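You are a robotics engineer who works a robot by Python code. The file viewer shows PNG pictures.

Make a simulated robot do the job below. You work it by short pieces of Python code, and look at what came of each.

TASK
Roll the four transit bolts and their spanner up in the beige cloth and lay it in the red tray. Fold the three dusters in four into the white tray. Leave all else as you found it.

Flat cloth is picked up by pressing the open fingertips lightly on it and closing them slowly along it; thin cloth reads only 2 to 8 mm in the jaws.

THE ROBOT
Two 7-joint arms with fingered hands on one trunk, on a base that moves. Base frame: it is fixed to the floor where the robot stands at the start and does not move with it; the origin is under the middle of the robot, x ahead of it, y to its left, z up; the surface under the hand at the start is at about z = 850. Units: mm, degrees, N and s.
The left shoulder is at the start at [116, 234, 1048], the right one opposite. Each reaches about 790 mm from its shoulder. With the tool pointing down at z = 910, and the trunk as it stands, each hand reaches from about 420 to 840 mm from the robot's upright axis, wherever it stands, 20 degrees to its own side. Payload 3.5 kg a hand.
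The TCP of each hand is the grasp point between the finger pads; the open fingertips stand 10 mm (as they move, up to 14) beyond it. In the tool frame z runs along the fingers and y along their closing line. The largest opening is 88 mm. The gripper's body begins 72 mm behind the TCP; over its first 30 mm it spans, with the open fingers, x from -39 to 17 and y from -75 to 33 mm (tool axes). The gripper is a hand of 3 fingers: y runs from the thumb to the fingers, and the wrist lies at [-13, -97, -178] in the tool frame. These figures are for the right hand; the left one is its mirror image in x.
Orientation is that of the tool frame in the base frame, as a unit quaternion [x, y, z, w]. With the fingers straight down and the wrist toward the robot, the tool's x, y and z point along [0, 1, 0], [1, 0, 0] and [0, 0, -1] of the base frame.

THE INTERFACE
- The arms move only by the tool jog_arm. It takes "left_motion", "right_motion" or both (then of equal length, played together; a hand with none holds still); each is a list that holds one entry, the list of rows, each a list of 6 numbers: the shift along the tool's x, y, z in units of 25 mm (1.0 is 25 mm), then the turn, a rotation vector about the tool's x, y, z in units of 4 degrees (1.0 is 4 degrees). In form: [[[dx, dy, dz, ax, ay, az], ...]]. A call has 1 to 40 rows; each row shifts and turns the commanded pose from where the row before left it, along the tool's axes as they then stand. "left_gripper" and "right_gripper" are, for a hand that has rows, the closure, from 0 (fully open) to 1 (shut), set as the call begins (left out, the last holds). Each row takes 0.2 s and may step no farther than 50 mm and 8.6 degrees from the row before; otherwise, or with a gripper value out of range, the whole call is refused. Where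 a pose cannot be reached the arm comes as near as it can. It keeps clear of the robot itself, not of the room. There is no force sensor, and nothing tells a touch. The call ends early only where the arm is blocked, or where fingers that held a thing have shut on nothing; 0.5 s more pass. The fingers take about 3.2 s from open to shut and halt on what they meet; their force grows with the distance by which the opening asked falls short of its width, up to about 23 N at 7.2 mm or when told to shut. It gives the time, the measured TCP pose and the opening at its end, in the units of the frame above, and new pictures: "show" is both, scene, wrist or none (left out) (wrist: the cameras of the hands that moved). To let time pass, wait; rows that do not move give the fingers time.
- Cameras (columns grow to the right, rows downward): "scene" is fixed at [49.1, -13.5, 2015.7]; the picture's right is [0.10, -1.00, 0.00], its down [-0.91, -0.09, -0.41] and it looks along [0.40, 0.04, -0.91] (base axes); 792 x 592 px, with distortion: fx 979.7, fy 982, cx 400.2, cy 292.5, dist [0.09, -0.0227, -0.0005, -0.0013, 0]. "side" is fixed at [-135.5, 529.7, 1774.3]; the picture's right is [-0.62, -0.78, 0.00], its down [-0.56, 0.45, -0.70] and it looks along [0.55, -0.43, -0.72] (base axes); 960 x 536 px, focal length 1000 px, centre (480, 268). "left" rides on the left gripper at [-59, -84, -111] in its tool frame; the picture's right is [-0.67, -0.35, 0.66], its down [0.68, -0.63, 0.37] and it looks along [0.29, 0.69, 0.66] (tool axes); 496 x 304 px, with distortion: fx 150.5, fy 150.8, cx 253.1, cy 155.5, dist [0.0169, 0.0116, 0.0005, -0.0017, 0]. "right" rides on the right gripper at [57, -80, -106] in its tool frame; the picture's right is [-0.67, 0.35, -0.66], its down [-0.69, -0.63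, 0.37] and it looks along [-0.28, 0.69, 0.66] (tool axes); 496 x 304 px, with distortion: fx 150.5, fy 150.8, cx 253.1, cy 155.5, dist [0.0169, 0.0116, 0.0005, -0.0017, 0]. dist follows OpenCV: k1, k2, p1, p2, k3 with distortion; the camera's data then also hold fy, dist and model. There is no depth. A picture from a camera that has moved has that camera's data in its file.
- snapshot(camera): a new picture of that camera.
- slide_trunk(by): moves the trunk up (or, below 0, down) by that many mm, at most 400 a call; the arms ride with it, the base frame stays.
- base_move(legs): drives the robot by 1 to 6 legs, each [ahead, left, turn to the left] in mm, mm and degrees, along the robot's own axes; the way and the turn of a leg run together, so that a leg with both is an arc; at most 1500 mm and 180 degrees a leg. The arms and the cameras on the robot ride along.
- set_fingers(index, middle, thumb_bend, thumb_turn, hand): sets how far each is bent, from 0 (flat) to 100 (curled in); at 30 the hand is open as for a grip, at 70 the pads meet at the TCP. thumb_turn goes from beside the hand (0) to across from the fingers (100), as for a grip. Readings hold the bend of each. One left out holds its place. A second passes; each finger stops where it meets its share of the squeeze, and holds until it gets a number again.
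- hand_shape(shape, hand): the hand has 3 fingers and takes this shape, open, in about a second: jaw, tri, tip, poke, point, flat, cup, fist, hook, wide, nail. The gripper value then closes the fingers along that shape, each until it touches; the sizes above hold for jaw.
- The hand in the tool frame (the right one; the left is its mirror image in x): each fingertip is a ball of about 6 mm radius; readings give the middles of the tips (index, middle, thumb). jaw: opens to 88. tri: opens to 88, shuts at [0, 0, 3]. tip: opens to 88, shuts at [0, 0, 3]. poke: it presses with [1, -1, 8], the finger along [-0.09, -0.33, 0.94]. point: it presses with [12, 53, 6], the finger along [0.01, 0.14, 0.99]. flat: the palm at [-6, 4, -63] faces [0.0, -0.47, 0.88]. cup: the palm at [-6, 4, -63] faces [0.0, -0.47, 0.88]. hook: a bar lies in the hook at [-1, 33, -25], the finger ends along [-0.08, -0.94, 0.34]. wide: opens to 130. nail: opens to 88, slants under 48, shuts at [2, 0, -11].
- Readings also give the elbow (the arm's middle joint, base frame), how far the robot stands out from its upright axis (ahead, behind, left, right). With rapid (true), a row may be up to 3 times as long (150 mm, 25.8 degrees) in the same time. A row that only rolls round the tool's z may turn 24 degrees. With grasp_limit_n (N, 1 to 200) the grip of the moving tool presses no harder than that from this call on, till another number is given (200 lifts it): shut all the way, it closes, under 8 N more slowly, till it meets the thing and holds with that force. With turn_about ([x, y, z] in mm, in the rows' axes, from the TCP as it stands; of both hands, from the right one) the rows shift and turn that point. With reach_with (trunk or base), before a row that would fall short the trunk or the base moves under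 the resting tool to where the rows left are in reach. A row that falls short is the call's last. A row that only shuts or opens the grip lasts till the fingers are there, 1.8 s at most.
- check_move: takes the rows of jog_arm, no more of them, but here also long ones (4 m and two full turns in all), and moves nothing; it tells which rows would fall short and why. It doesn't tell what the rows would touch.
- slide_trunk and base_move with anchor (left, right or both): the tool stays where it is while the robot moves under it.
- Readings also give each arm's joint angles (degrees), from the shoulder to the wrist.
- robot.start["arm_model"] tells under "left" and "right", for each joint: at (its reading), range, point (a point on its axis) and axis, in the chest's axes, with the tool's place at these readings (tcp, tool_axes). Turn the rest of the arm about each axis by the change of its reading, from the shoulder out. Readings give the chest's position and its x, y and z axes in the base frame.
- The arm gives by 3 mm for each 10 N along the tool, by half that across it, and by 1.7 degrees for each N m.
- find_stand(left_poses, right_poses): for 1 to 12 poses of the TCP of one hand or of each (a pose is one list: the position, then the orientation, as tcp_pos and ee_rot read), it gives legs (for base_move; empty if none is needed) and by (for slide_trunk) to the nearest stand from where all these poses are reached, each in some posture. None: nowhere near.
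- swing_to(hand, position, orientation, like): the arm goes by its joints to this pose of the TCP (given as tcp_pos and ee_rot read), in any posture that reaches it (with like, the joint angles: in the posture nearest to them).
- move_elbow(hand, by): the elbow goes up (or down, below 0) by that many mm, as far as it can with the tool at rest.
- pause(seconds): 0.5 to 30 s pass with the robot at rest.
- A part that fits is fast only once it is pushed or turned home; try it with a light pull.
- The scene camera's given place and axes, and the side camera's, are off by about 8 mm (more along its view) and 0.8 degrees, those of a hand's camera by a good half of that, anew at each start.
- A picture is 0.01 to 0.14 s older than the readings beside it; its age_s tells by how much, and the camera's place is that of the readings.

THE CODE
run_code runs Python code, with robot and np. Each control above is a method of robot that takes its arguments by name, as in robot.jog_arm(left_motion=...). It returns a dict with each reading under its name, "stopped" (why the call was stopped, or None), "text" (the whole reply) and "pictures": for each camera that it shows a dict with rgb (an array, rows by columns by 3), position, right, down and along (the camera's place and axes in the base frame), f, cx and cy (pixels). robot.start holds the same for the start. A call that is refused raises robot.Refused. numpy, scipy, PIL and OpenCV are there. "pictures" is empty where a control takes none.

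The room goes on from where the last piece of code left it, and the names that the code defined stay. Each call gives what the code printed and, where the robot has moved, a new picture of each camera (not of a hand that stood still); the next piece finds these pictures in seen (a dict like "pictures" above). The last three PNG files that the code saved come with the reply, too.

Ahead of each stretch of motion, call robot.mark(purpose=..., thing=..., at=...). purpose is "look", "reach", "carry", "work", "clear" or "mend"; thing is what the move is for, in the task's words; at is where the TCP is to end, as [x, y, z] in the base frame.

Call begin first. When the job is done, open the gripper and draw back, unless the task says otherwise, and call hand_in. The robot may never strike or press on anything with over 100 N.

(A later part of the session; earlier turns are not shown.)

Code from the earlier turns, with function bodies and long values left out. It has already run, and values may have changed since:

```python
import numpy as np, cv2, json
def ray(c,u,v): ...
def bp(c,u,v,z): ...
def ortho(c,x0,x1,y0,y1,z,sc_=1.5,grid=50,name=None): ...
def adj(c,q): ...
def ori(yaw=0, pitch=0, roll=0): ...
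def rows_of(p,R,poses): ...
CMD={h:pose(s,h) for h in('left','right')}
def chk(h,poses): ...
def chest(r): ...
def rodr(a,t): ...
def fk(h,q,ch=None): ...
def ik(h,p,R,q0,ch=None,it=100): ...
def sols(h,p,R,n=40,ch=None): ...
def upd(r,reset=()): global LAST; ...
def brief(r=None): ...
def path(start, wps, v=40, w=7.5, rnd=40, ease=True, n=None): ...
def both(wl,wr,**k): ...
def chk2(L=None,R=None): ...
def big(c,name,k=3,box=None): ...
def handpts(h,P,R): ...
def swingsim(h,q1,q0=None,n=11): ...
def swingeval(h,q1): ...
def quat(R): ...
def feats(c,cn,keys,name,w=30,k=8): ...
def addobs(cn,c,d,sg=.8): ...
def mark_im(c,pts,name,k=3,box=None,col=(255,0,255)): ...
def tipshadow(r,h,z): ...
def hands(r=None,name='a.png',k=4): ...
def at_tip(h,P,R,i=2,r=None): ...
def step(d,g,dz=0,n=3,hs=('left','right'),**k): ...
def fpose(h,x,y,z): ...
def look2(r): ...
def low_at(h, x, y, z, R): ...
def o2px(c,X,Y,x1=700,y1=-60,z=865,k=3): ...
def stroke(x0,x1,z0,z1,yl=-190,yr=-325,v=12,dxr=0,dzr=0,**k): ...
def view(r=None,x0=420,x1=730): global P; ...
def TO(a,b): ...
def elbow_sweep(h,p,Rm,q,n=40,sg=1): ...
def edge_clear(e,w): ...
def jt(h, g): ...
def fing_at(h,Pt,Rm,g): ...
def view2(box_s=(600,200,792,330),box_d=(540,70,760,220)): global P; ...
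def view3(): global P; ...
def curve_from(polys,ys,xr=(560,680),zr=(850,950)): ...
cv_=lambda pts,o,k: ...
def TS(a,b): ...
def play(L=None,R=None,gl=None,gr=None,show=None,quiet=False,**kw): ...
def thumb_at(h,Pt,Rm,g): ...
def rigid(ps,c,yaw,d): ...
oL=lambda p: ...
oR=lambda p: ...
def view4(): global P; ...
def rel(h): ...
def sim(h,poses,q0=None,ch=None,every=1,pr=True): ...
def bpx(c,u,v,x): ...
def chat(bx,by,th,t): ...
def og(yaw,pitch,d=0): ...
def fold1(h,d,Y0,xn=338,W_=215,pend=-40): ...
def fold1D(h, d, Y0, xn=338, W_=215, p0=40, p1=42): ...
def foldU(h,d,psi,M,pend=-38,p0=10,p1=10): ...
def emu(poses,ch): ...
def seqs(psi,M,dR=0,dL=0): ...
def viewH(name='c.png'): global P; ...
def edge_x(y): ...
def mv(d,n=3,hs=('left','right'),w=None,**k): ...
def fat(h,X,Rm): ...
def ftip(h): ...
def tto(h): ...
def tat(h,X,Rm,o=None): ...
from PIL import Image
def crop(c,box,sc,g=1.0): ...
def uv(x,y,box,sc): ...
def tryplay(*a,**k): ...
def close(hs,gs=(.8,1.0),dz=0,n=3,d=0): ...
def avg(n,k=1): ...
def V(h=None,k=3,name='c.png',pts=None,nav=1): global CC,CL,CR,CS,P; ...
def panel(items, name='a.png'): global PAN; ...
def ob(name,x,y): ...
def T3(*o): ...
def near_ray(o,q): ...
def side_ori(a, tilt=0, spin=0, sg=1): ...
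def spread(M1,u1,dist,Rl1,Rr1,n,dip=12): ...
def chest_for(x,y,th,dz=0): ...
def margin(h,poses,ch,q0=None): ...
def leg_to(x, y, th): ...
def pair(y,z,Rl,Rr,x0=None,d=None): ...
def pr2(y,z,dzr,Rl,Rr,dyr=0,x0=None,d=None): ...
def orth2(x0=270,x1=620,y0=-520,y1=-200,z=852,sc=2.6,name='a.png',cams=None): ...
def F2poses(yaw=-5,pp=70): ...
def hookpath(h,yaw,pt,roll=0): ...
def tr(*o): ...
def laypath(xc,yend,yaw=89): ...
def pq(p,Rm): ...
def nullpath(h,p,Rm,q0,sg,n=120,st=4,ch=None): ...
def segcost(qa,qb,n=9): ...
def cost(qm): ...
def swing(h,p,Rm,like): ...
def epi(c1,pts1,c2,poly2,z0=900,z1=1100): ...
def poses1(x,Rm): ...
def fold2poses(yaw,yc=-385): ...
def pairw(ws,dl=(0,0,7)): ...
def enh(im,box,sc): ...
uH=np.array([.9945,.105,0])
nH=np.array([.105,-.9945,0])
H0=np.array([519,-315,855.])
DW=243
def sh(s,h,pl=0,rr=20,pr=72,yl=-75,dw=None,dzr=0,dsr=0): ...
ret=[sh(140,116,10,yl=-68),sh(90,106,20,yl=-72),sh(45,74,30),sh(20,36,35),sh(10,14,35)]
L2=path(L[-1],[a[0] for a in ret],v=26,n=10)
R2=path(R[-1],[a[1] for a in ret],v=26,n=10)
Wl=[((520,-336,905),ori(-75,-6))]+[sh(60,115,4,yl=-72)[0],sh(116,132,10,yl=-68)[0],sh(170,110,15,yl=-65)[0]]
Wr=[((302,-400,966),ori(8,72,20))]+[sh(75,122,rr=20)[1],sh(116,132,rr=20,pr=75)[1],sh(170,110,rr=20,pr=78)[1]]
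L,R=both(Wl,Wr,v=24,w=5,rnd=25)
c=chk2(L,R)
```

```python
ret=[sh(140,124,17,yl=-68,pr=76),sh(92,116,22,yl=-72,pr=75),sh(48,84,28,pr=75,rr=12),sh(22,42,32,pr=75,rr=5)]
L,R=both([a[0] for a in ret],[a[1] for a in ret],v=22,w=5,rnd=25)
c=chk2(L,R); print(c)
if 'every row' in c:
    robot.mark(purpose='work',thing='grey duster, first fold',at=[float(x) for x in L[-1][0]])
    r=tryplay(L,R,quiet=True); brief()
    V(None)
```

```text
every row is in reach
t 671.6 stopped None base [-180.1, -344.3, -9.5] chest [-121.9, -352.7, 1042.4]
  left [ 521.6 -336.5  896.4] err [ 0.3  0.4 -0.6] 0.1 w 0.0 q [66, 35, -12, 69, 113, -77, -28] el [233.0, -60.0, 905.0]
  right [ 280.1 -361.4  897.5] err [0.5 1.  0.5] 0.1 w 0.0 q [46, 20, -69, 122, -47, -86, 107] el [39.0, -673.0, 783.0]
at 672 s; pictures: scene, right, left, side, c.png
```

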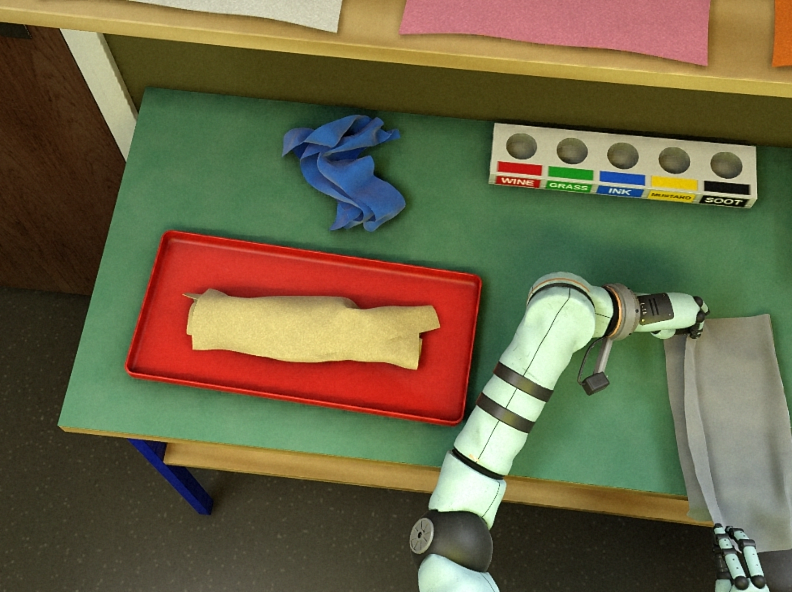

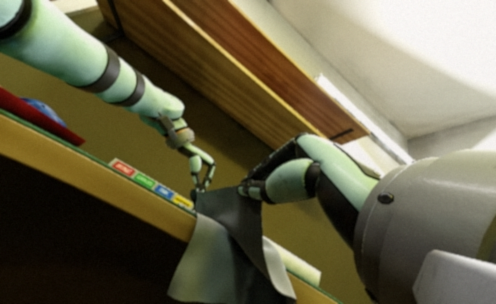

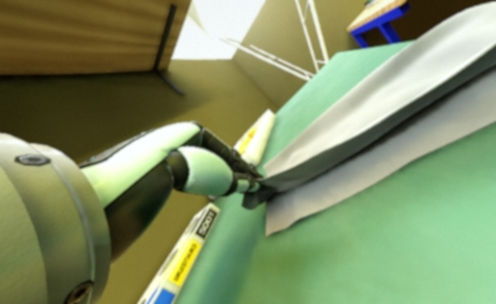

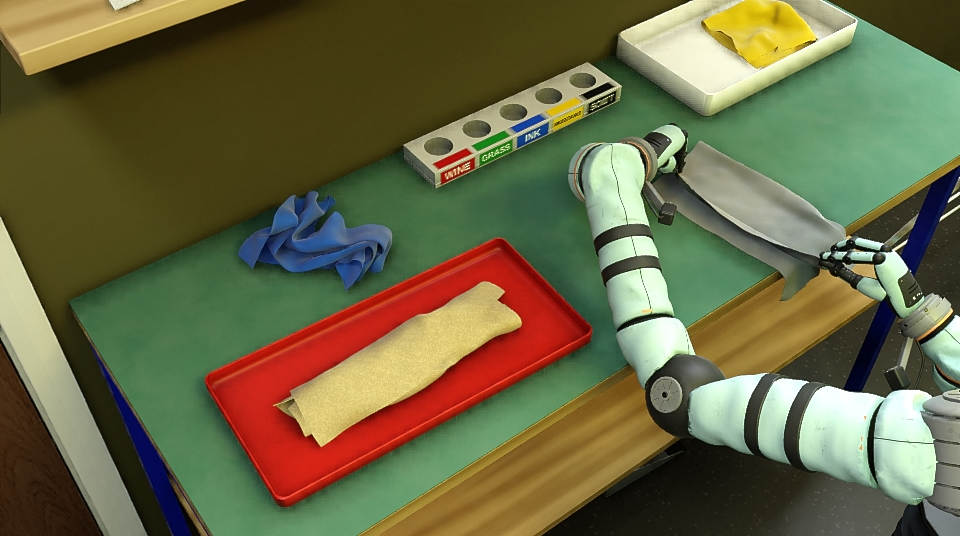

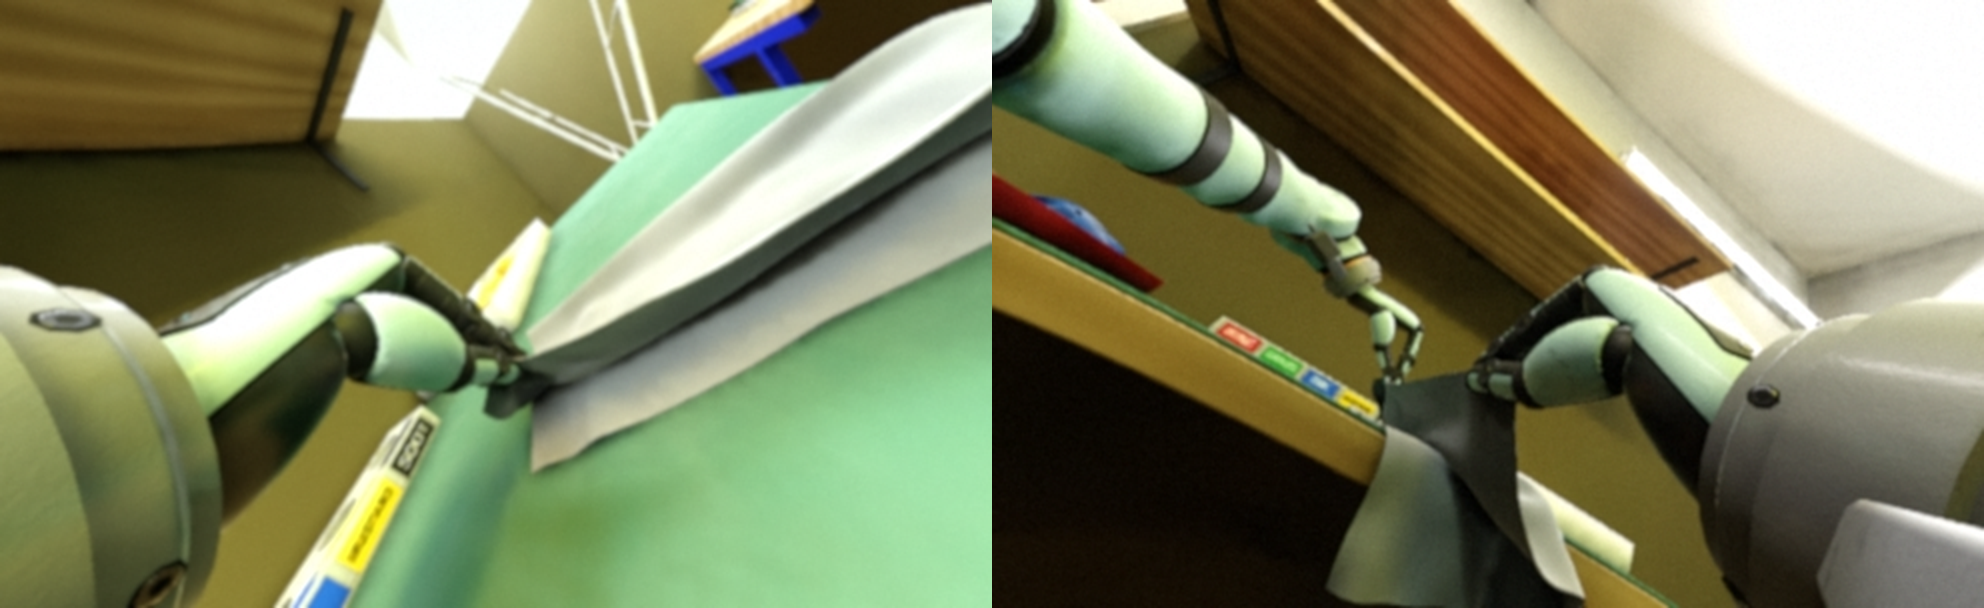

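```python
V(False,nav=3)
orth2(250,600,-500,-270,853,2.6,'a.png')
panel([('scene',(650,300,792,560),4),('side',(640,130,870,310),4)],'b.png')
```

```text
at 672 s; pictures: a.png, b.png
```

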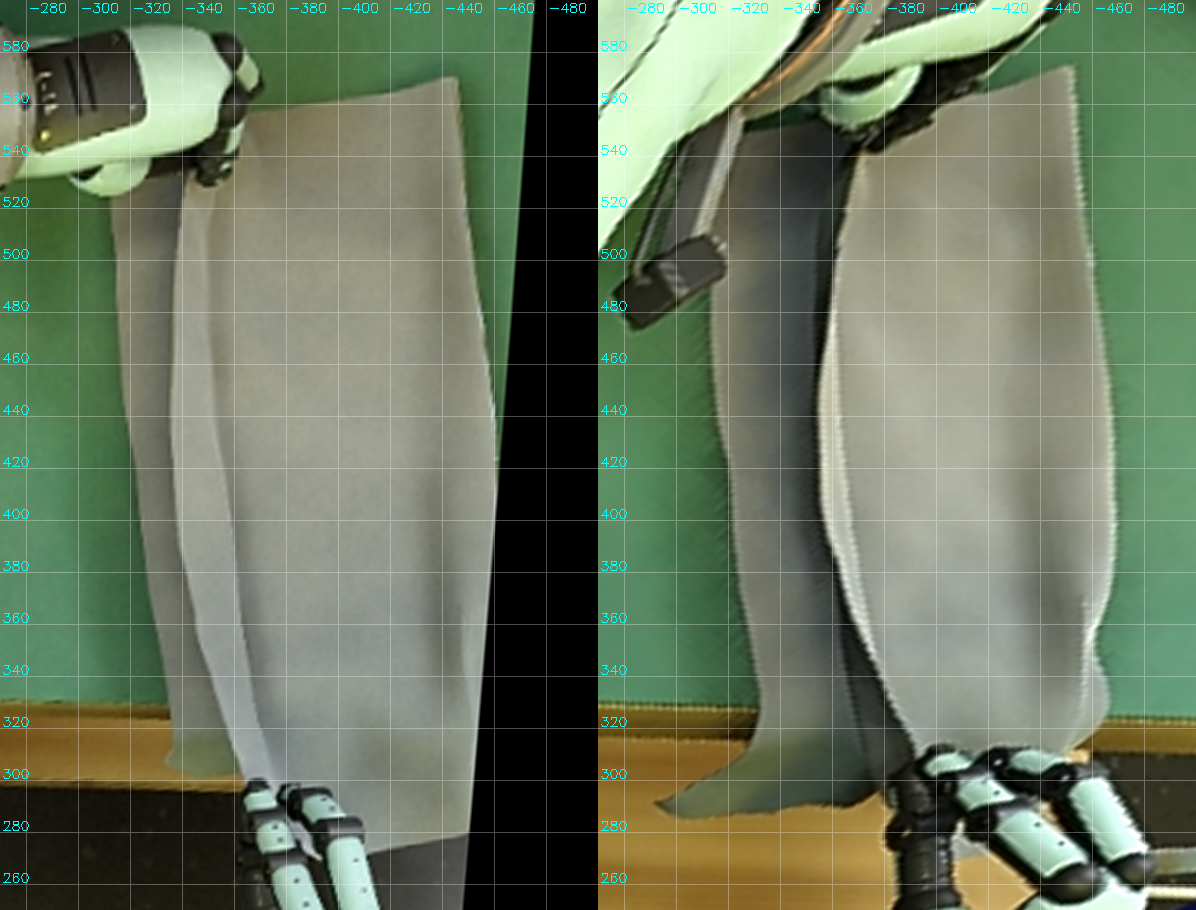

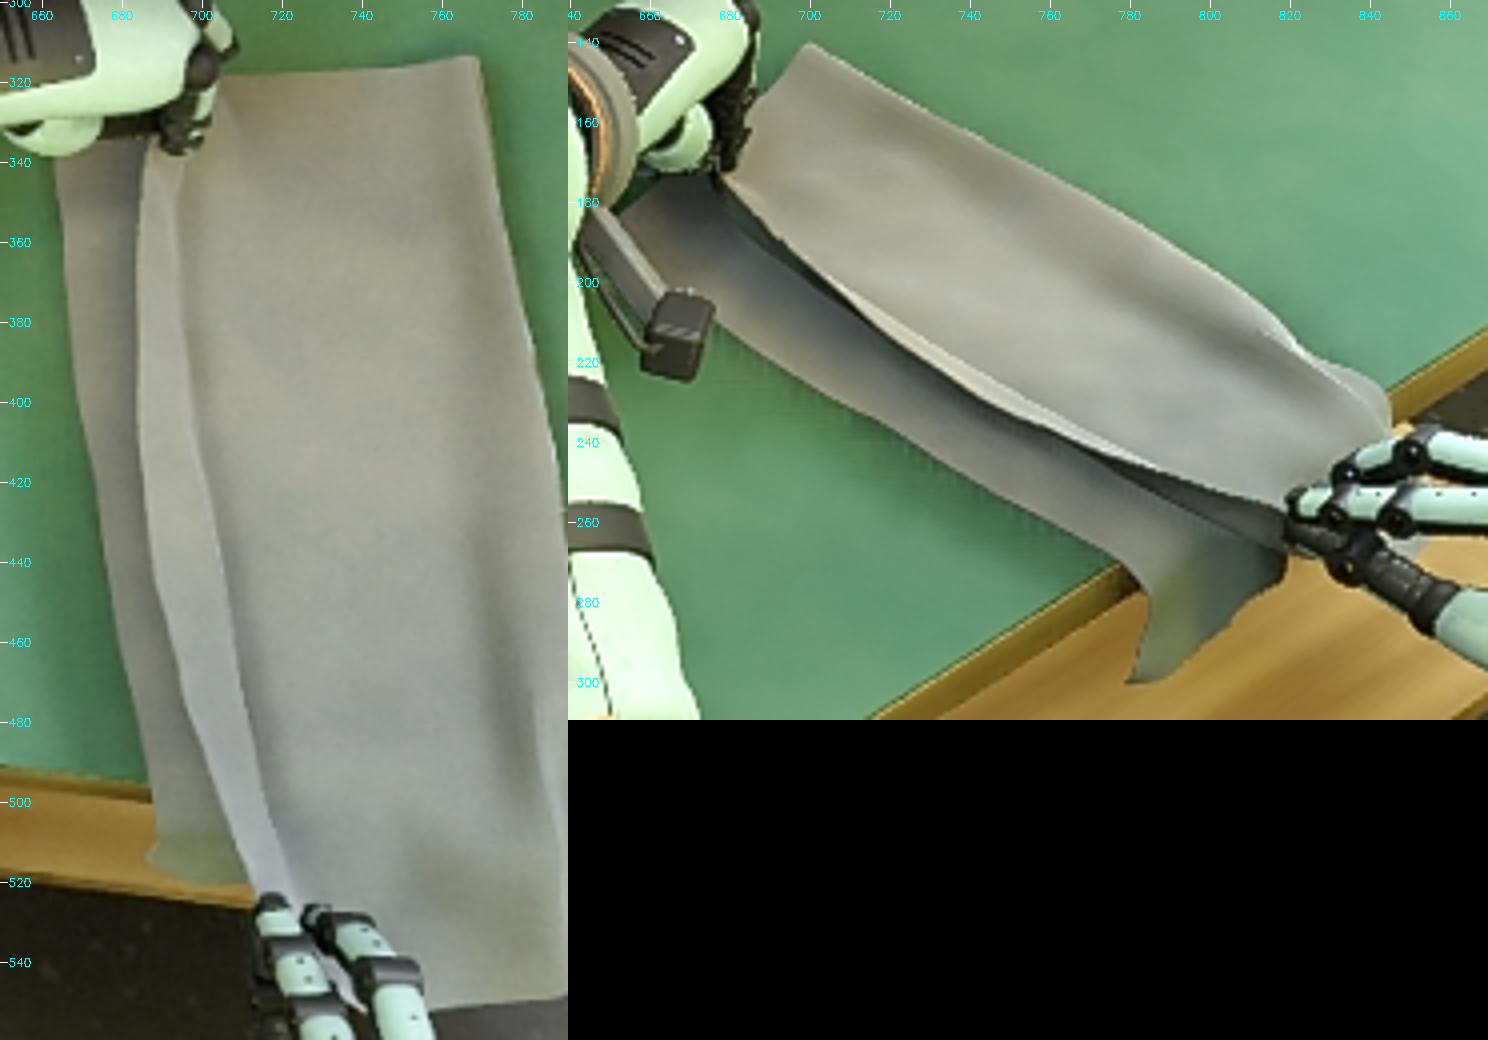

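```python
H0=np.array([521,-315,855.])
ret=[sh(8,32,36,pr=75,rr=0,dw=248),sh(0,17,38,pr=76,rr=-5,dw=249)]
L,R=both([a[0] for a in ret],[a[1] for a in ret],v=12,w=4,rnd=10)
c=chk2(L,R); print(c)
for o in sim('left',L[-1:],pr=False): print(o[2].round())
if 'every row' in c:
    r=tryplay(L,R,quiet=True); brief()
    V(False,nav=2)
    panel([('scene',(640,300,792,560),4),('side',(640,130,870,310),4)],'b.png')
```

```text
every row is in reach
[[ -61. -188. 1033.]
 [ -31. -128. 1037.]
 [  38. -102.  985.]
 [ 218.  -56.  880.]
 [ 312.  -72.  888.]
 [ 485. -132.  952.]
 [ 499. -184.  938.]]
t 673.1 stopped None base [-180.1, -344.4, -9.5] chest [-121.9, -352.5, 1042.3]
  left [ 520.7 -314.7  871.5] err [-0.3  0.3 -0.5] 0.4 w 0.0 q [60, 34, -6, 68, 117, -76, -37] el [216.0, -53.0, 879.0]
  right [ 273.6 -340.4  871.6] err [ 0.2  0.7 -0.4] 0.2 w 0.0 q [48, 20, -75, 118, -50, -87, 104] el [47.0, -668.0, 787.0]
at 673 s; pictures: scene, right, left, side, b.png
```

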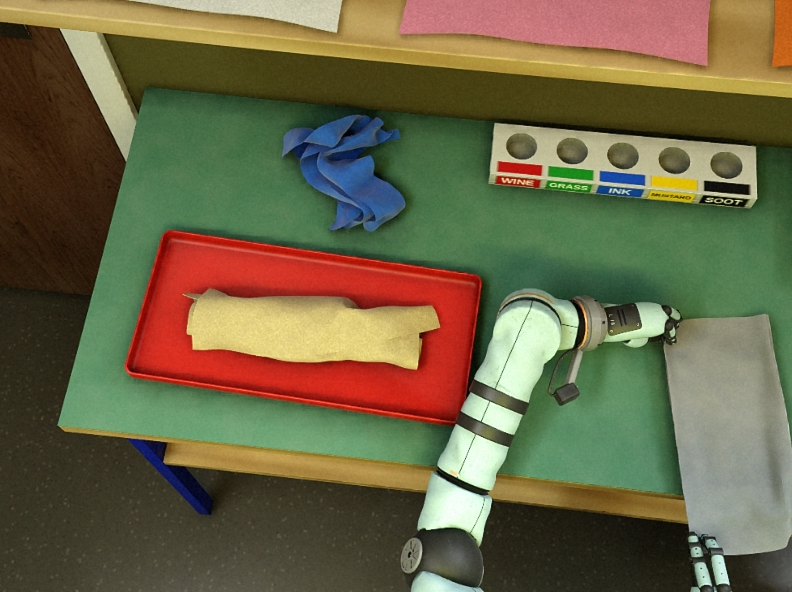

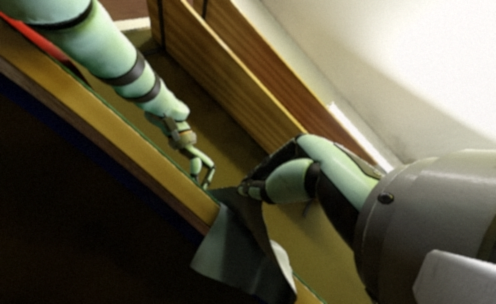

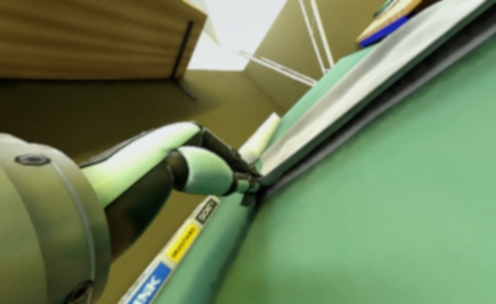

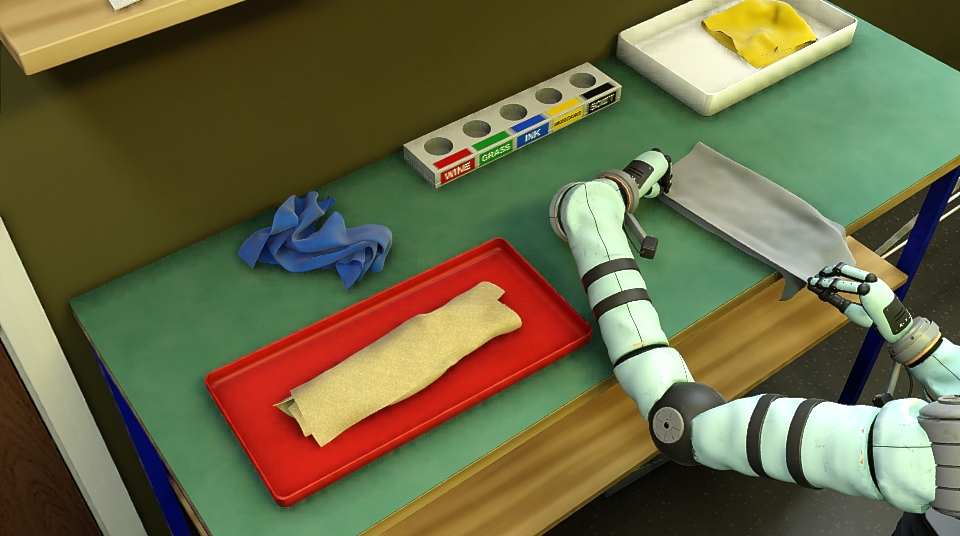

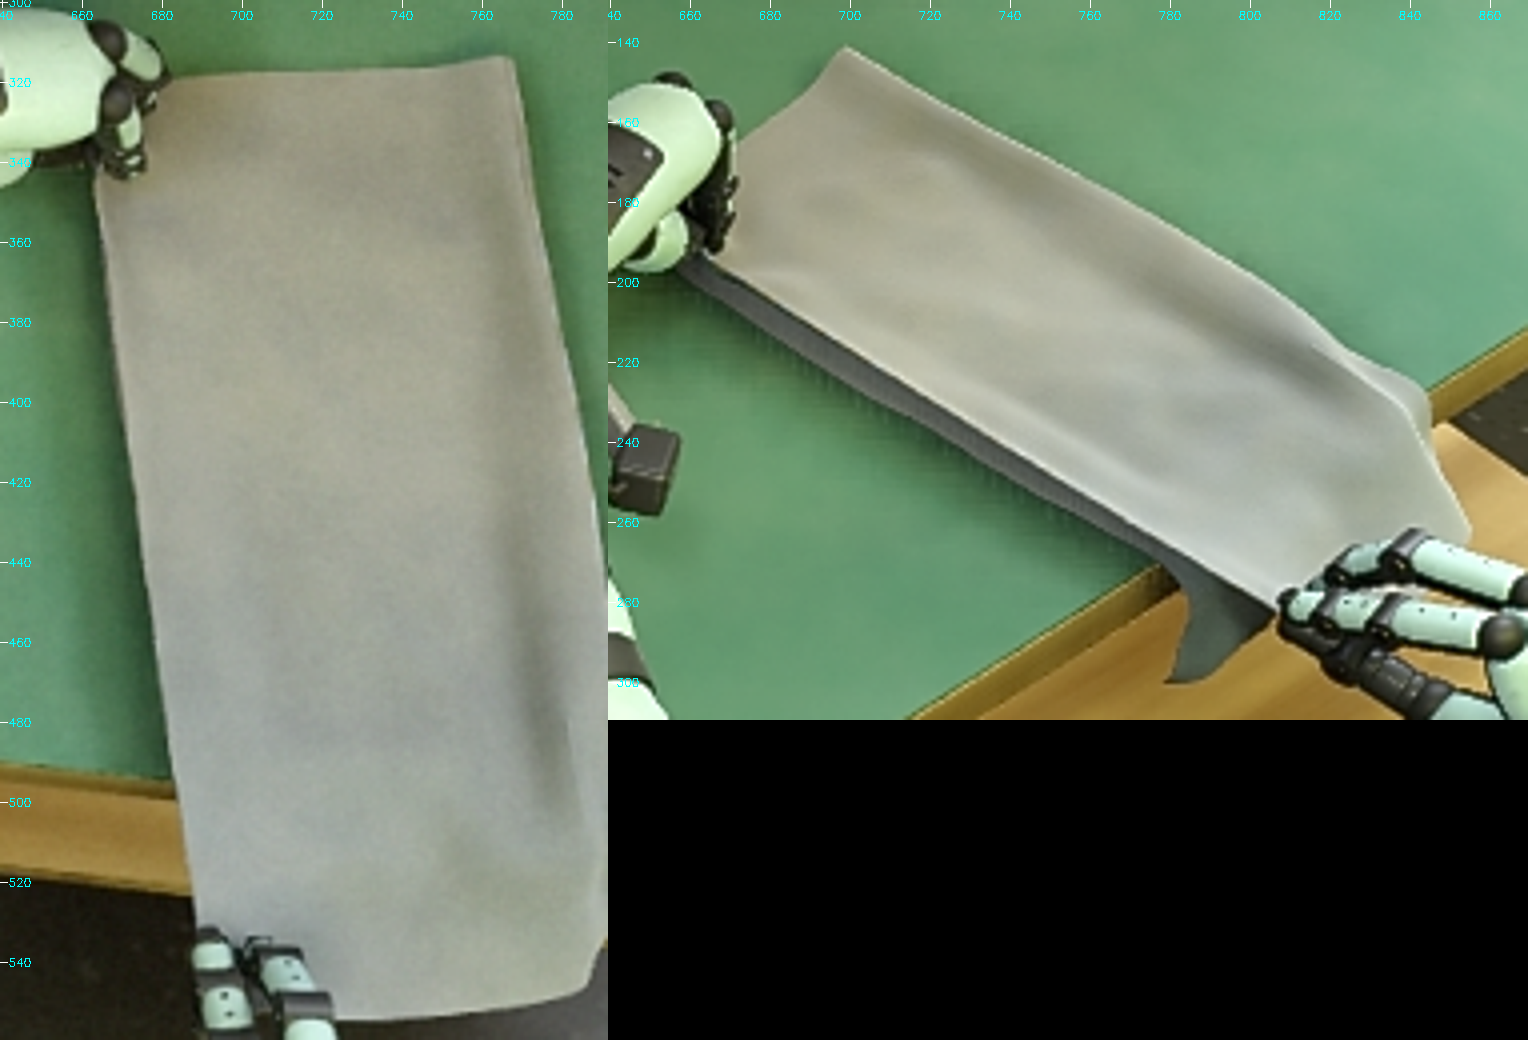

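```python
robot.mark(purpose='clear',thing='grey duster, first fold',at=[470,-230,980])
pl,Rl=CMD['left']; pr,Rr=CMD['right']
L=[(pl+[0,1,1],Rl),(pl+[0,2,2.5],Rl),(pl+[0,6,6],ori(-75,36))]
R=[(pr+[1,0,-4],Rr),(pr+[2,0,-9],Rr),(pr+[0,0,-13],Rr)]
L2=path(L[-1],[(pl+[-4,22,30],ori(-75,28)),((480,-240,975),ori(-55,10))],v=30,w=6,rnd=20)
R2=path(R[-1],[(pr+[-24,-3,-22],ori(8,80,-3)),((245,-375,822),ori(8,95,0))],v=30,w=6,rnd=20,n=len(L2))
c=chk2(L+L2,R+R2); print(c)
if 'every row' in c:
    r=tryplay(L+L2,R+R2,gl=.7,gr=.3,quiet=True); brief()
    V(False,nav=2)
    panel([('scene',(640,300,792,560),4),('side',(640,130,870,330),4)],'b.png'); mark_im(CR,None,'c.png',3)
```

```text
every row is in reach
t 675.8 stopped None base [-180.1, -344.3, -9.5] chest [-122.2, -352.5, 1042.5]
  left [ 479.9 -239.3  974.9] err [-0.1  0.7 -0.1] 0.4 w 26.8 q [72, 60, -22, 91, 109, -89, 18] el [223.0, 32.0, 992.0]
  right [ 245.1 -374.5  822. ] err [0.1 0.5 0. ] 0.4 w 60.6 q [42, 23, -81, 102, -77, -97, 137] el [14.0, -685.0, 774.0]
at 676 s; pictures: scene, right, left, side, b.png, c.png
```

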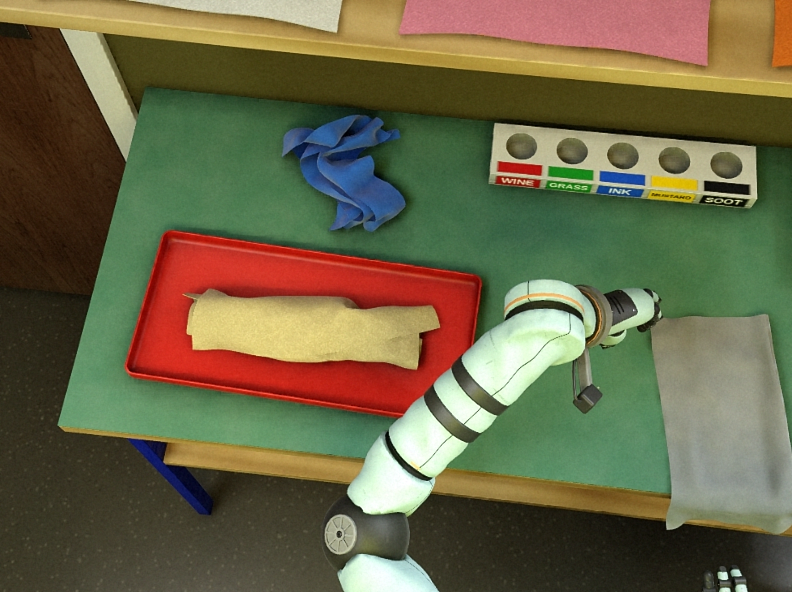

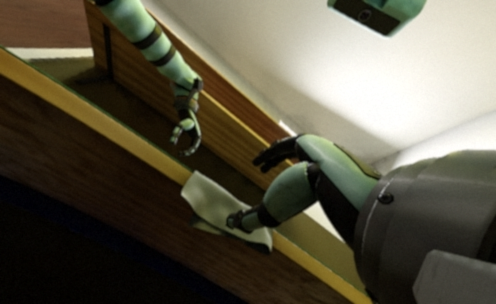

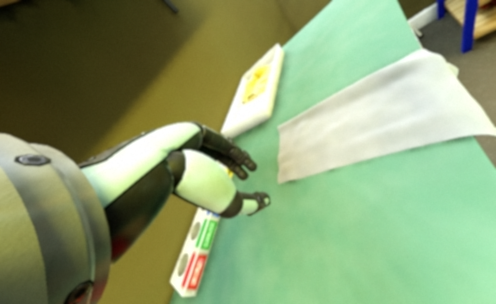

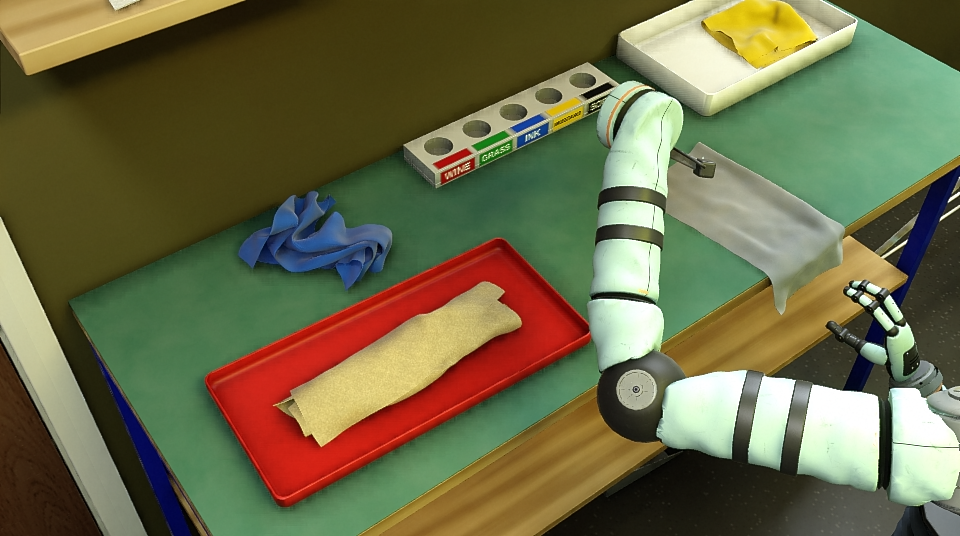

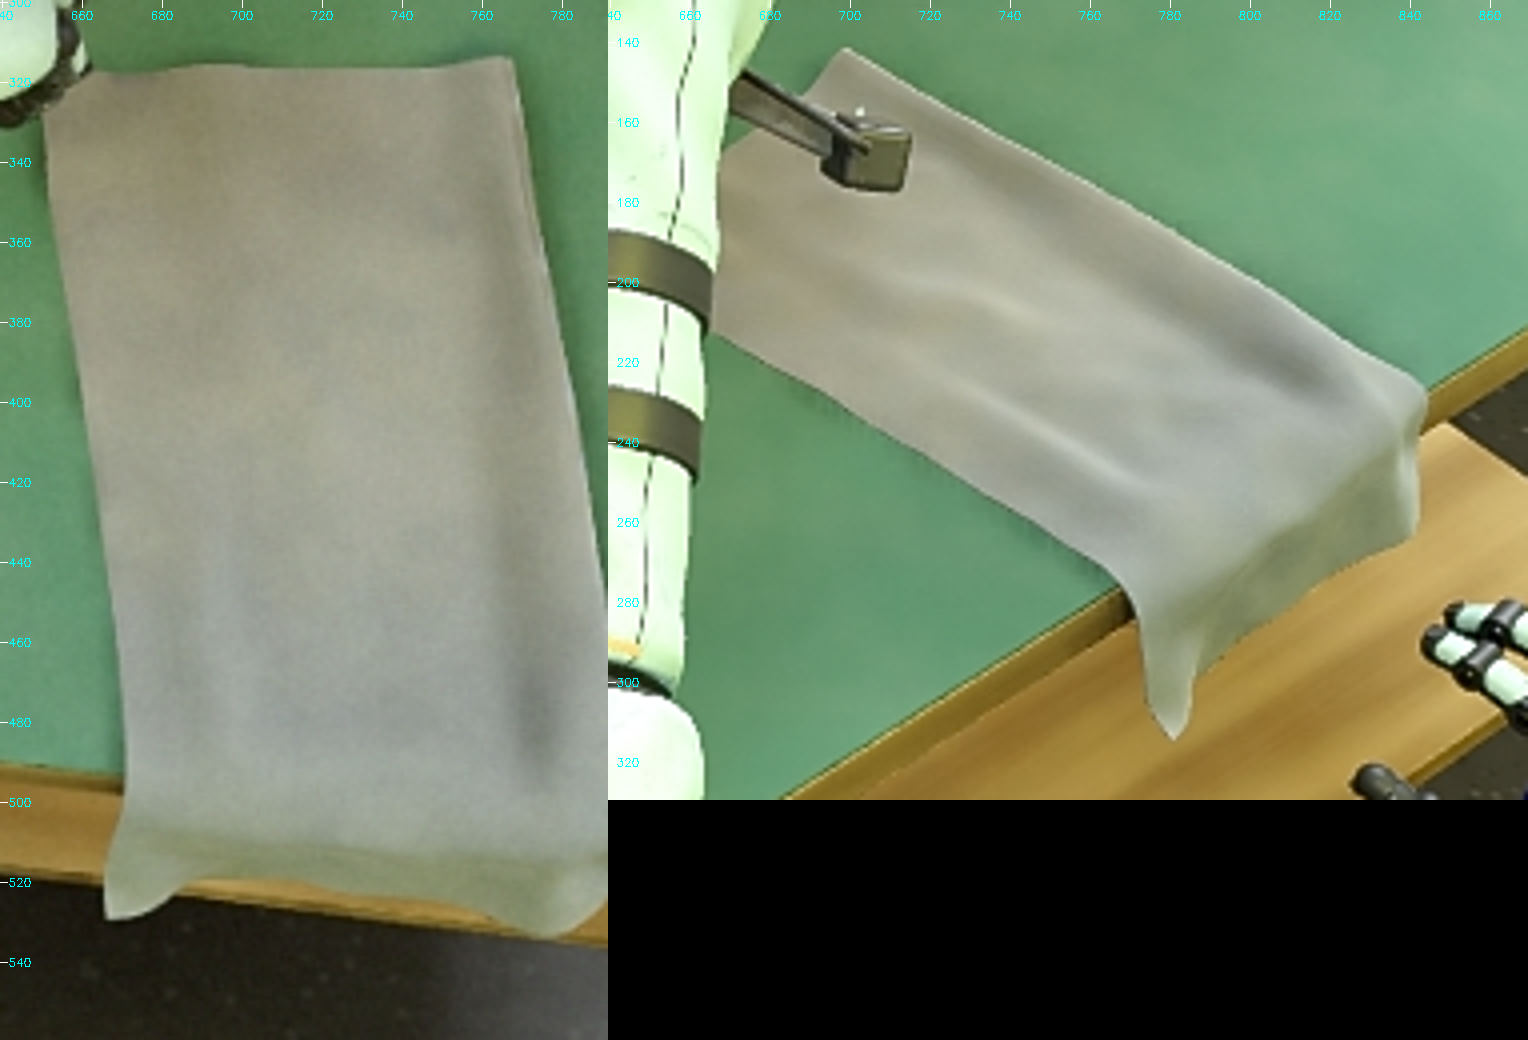

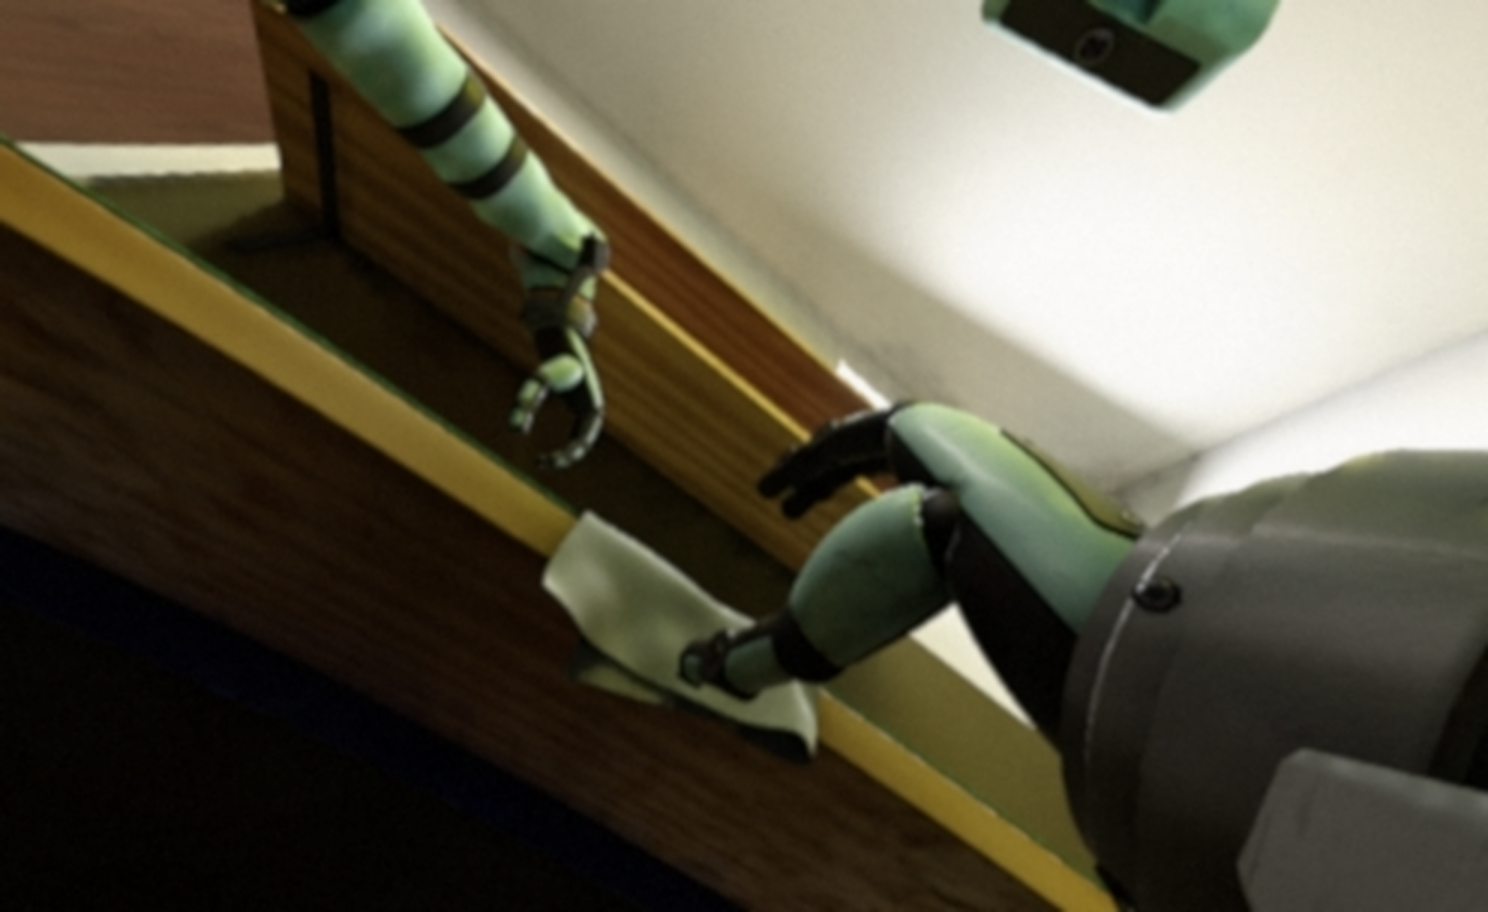

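```python
V(False,nav=4)
panel([('right',(170,160,290,265),9)],'c.png')
def bpx(c,u,v,x):
    p,r=ray(c,u,v); return p+r*(x-p[0])/r[0]
for u,v in[(182,194),(194,212),(215,227),(240,237),(262,245),(269,253),(191,224),(205,231),(220,235),(250,246)]:
    print((u,v),[bpx(CR,u,v,x).round(0).tolist() for x in(305,320,335)])
tr(('side',781,314),('scene',666,529),('right',182,194))
tr(('side',841,263),('right',269,252))
orth2(250,600,-500,-270,853,2.6,'a.png')
```

```text
(182, 194) [[305.0, -324.0, 804.0], [320.0, -324.0, 811.0], [335.0, -324.0, 818.0]]
(194, 212) [[305.0, -347.0, 795.0], [320.0, -349.0, 801.0], [335.0, -351.0, 807.0]]
(215, 227) [[305.0, -377.0, 794.0], [320.0, -381.0, 800.0], [335.0, -385.0, 805.0]]
(240, 237) [[305.0, -410.0, 800.0], [320.0, -418.0, 806.0], [335.0, -425.0, 812.0]]
(262, 245) [[305.0, -444.0, 807.0], [320.0, -454.0, 814.0], [335.0, -463.0, 820.0]]
(269, 253) [[305.0, -457.0, 803.0], [320.0, -468.0, 810.0], [335.0, -479.0, 817.0]]
(191, 224) [[305.0, -352.0, 784.0], [320.0, -354.0, 788.0], [335.0, -356.0, 793.0]]
(205, 231) [[305.0, -369.0, 785.0], [320.0, -372.0, 790.0], [335.0, -376.0, 795.0]]
(220, 235) [[305.0, -386.0, 790.0], [320.0, -391.0, 795.0], [335.0, -396.0, 800.0]]
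(250, 246) [[305.0, -427.0, 798.0], [320.0, -436.0, 804.0], [335.0, -444.0, 810.0]]
[ 298.2 -323.3  800.4] [1.2 0.4 1.5]
[ 306.3 -456.9  804.7] [0.5 0.5]
at 676 s; pictures: c.png, a.png
```

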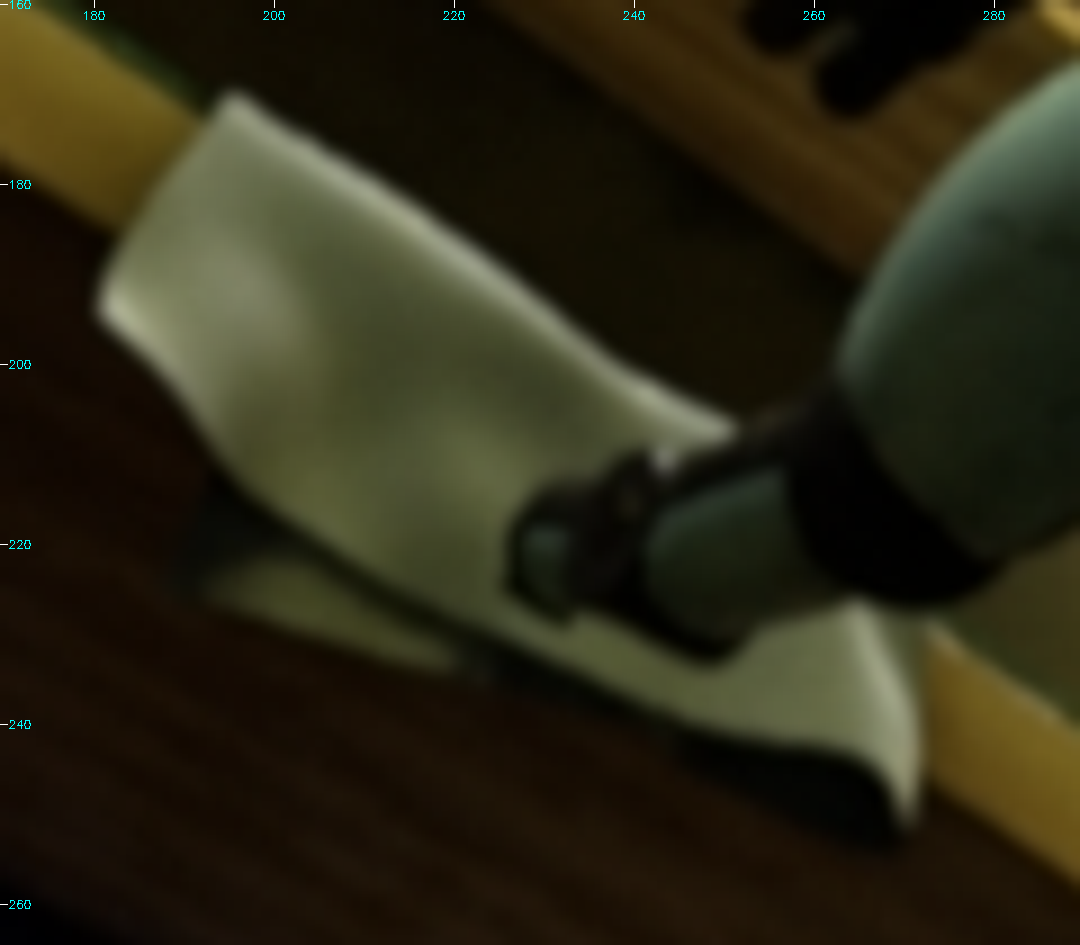

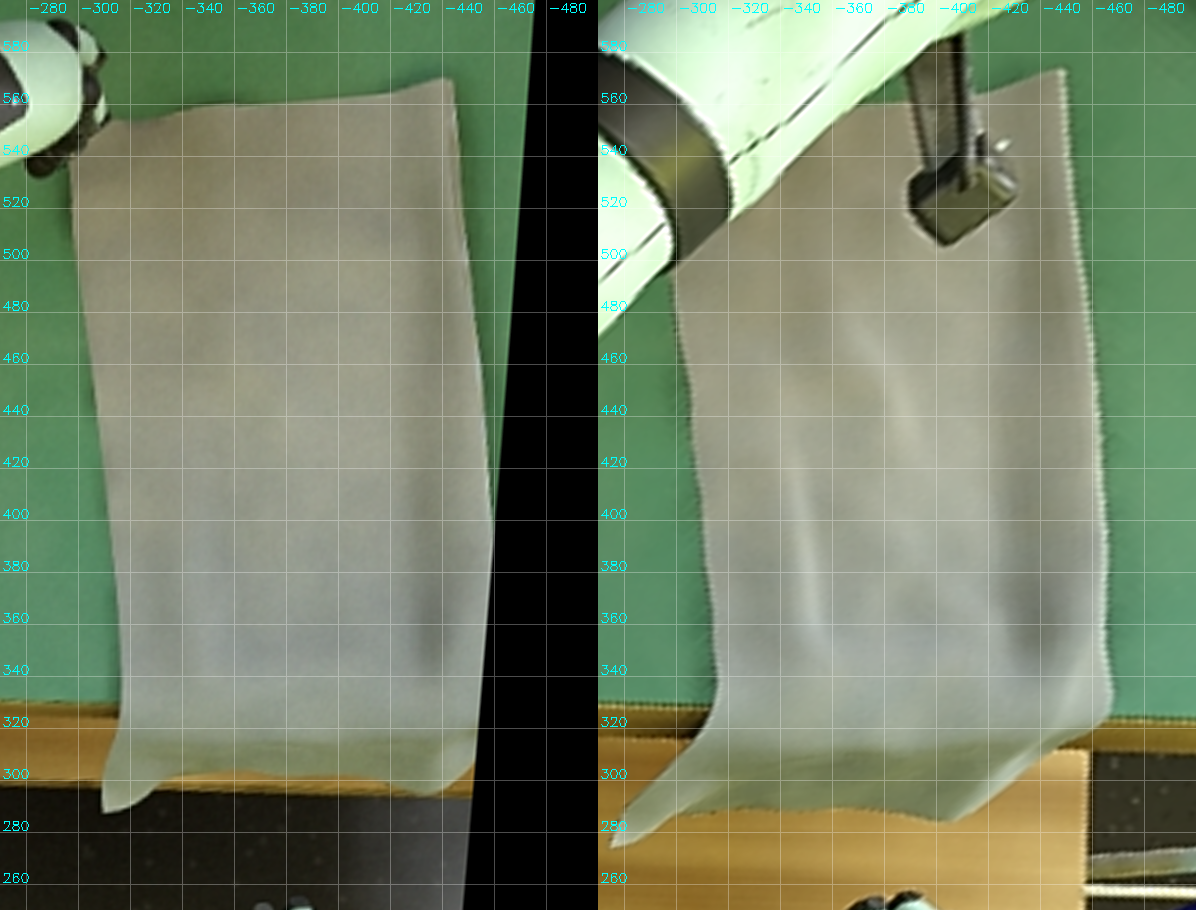

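```python
def ax(x,z,y0=-398): return np.array([x,y0+(x-330)*.105,z],float)
yw=8; g3=.1; Rs3=ori(yw,106)
W=[thumb_at('right',ax(295,778),Rs3,g3),thumb_at('right',ax(347,779),Rs3,g3),thumb_at('right',ax(346,811),Rs3,g3),thumb_at('right',ax(316,816),Rs3,g3),thumb_at('right',ax(301,830),ori(yw,100),g3)]
Rh=path(CMD['right'],W,v=15,w=6,rnd=10)
Rc=[thumb_at('right',ax(301,830+i*.5),ori(yw,100-i*.6),min(.96,g3+(i+1)*.0625)) for i in range(14)]
for pb,pe,yy in((45,-25,8),(30,-25,8),(30,-35,15),(45,-35,15)):
    Rf=path(Rc[-1],[(ax(275,885),ori(yy,78)),(ax(228,960),ori(yy,pb)),(ax(280,985),ori(yy,15)),(ax(360,960),ori(yy,pe/2)),(ax(425,875),ori(yy,pe))],v=28,w=7,rnd=25)
    print(pb,pe,yy,len(Rh),len(Rf),chk2(None,Rh[1::2]+Rc[-1:]+Rf))
    print(margin('right',Rh+Rc+Rf,None))
sim('right',Rh+Rc[-1:]+Rf,every=3);
```

```text
45 -25 8 14 20 right hand would fall short: row 14, 15, 16, 18, 21 (row 14: joint 4 at its end (1 is at the shoulder); short by 13.0 mm and 5.0 degrees; another posture of the arm reaches the last pose; with reach_with the robot looks for a place from which the rows are in reach)
(0, np.float64(0.228))
30 -25 8 14 20 right hand would fall short: row 15, 16, 17, 18, 19, 20, 21, 22, 23, 24 (row 15: joint 4 at its end (1 is at the shoulder); short by 11.0 mm and 6.0 degrees; another posture of the arm reaches the last pose; with reach_with the robot looks for a place from which the rows are in reach)
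(0, np.float64(0.228))
30 -35 15 14 21 right hand would fall short: row 14, 15, 16, 17, 18, 20 (row 14: joint 4 at its end (1 is at the shoulder); short by 4.0 mm and 2.0 degrees; another posture of the arm reaches the last pose; with reach_with the robot looks for a place from which the rows are in reach)
(0, np.float64(0.365))
45 -35 15 14 21 right hand would fall short: row 14, 15, 16, 17, 18, 19, 20, 21, 22, 23, 24, 25, 26, 27, 28, 29 (row 14: joint 4 at its end (1 is at the shoulder); short by 17.0 mm and 6.0 degrees; another posture of the arm reaches the last pose; with reach_with the robot looks for a place from which the rows are in reach)
(0, np.float64(0.365))
  r [ 251 -380  822] e 0.000 [ 42  23 -79  98 -78 -98 141] el [  16 -684  775] wr [  89 -416  704]
  r [ 285 -403  821] e 0.000 [  44   22  -75   87  -83 -104  156] el [  29 -679  780] wr [ 144 -435  679]
  r [ 326 -399  823] e 0.000 [  48   19  -72   79  -82 -102  160] el [  49 -661  787] wr [ 185 -432  680]
  r [ 326 -399  854] e 0.000 [ 50  21 -73  86 -80 -99 153] el [  58 -675  797] wr [ 185 -432  712]
  r [ 293 -402  870] e 0.000 [ 48  26 -75 100 -77 -95 142] el [  46 -701  798] wr [ 142 -436  740]
  r [ 293 -402  854] e 0.000 [ 47  30 -75 109 -67 -88 132] el [  38 -718  801] wr [ 117 -445  761]
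  r [ 262 -405  906] e 0.001 [ 48  37 -69 136 -34 -83 103] el [  41 -750  823] wr [  71 -470  879]
  r [ 234 -408  953] e 0.173 [ 10 -23 -39 144   2 -80   9] el [-116 -460  763] wr [  61 -455  989]
  r [ 259 -405  975] e 0.000 [  49  -23  -21  139   34 -141   50] el [  40 -464  809] wr [ 102 -461 1090]
  r [ 303 -401  978] e 0.130 [  66  -23   -3  119   55 -164   69] el [  97 -460  861] wr [ 199 -452 1130]
  r [ 354 -395  960] e 0.365 [  88  -23   25   87   44 -164   61] el [ 143 -450  944] wr [ 330 -468 1161]
  r [ 405 -390  901] e 0.001 [  93   -9    5   52   70 -155   73] el [ 175 -498  973] wr [ 412 -401 1103]
  r [ 425 -388  875] e 0.000 [ 104   -5   -1   23   61 -128   53] el [ 185 -498 1034] wr [ 450 -395 1076]
at 676 s; pictures: scene, side
```

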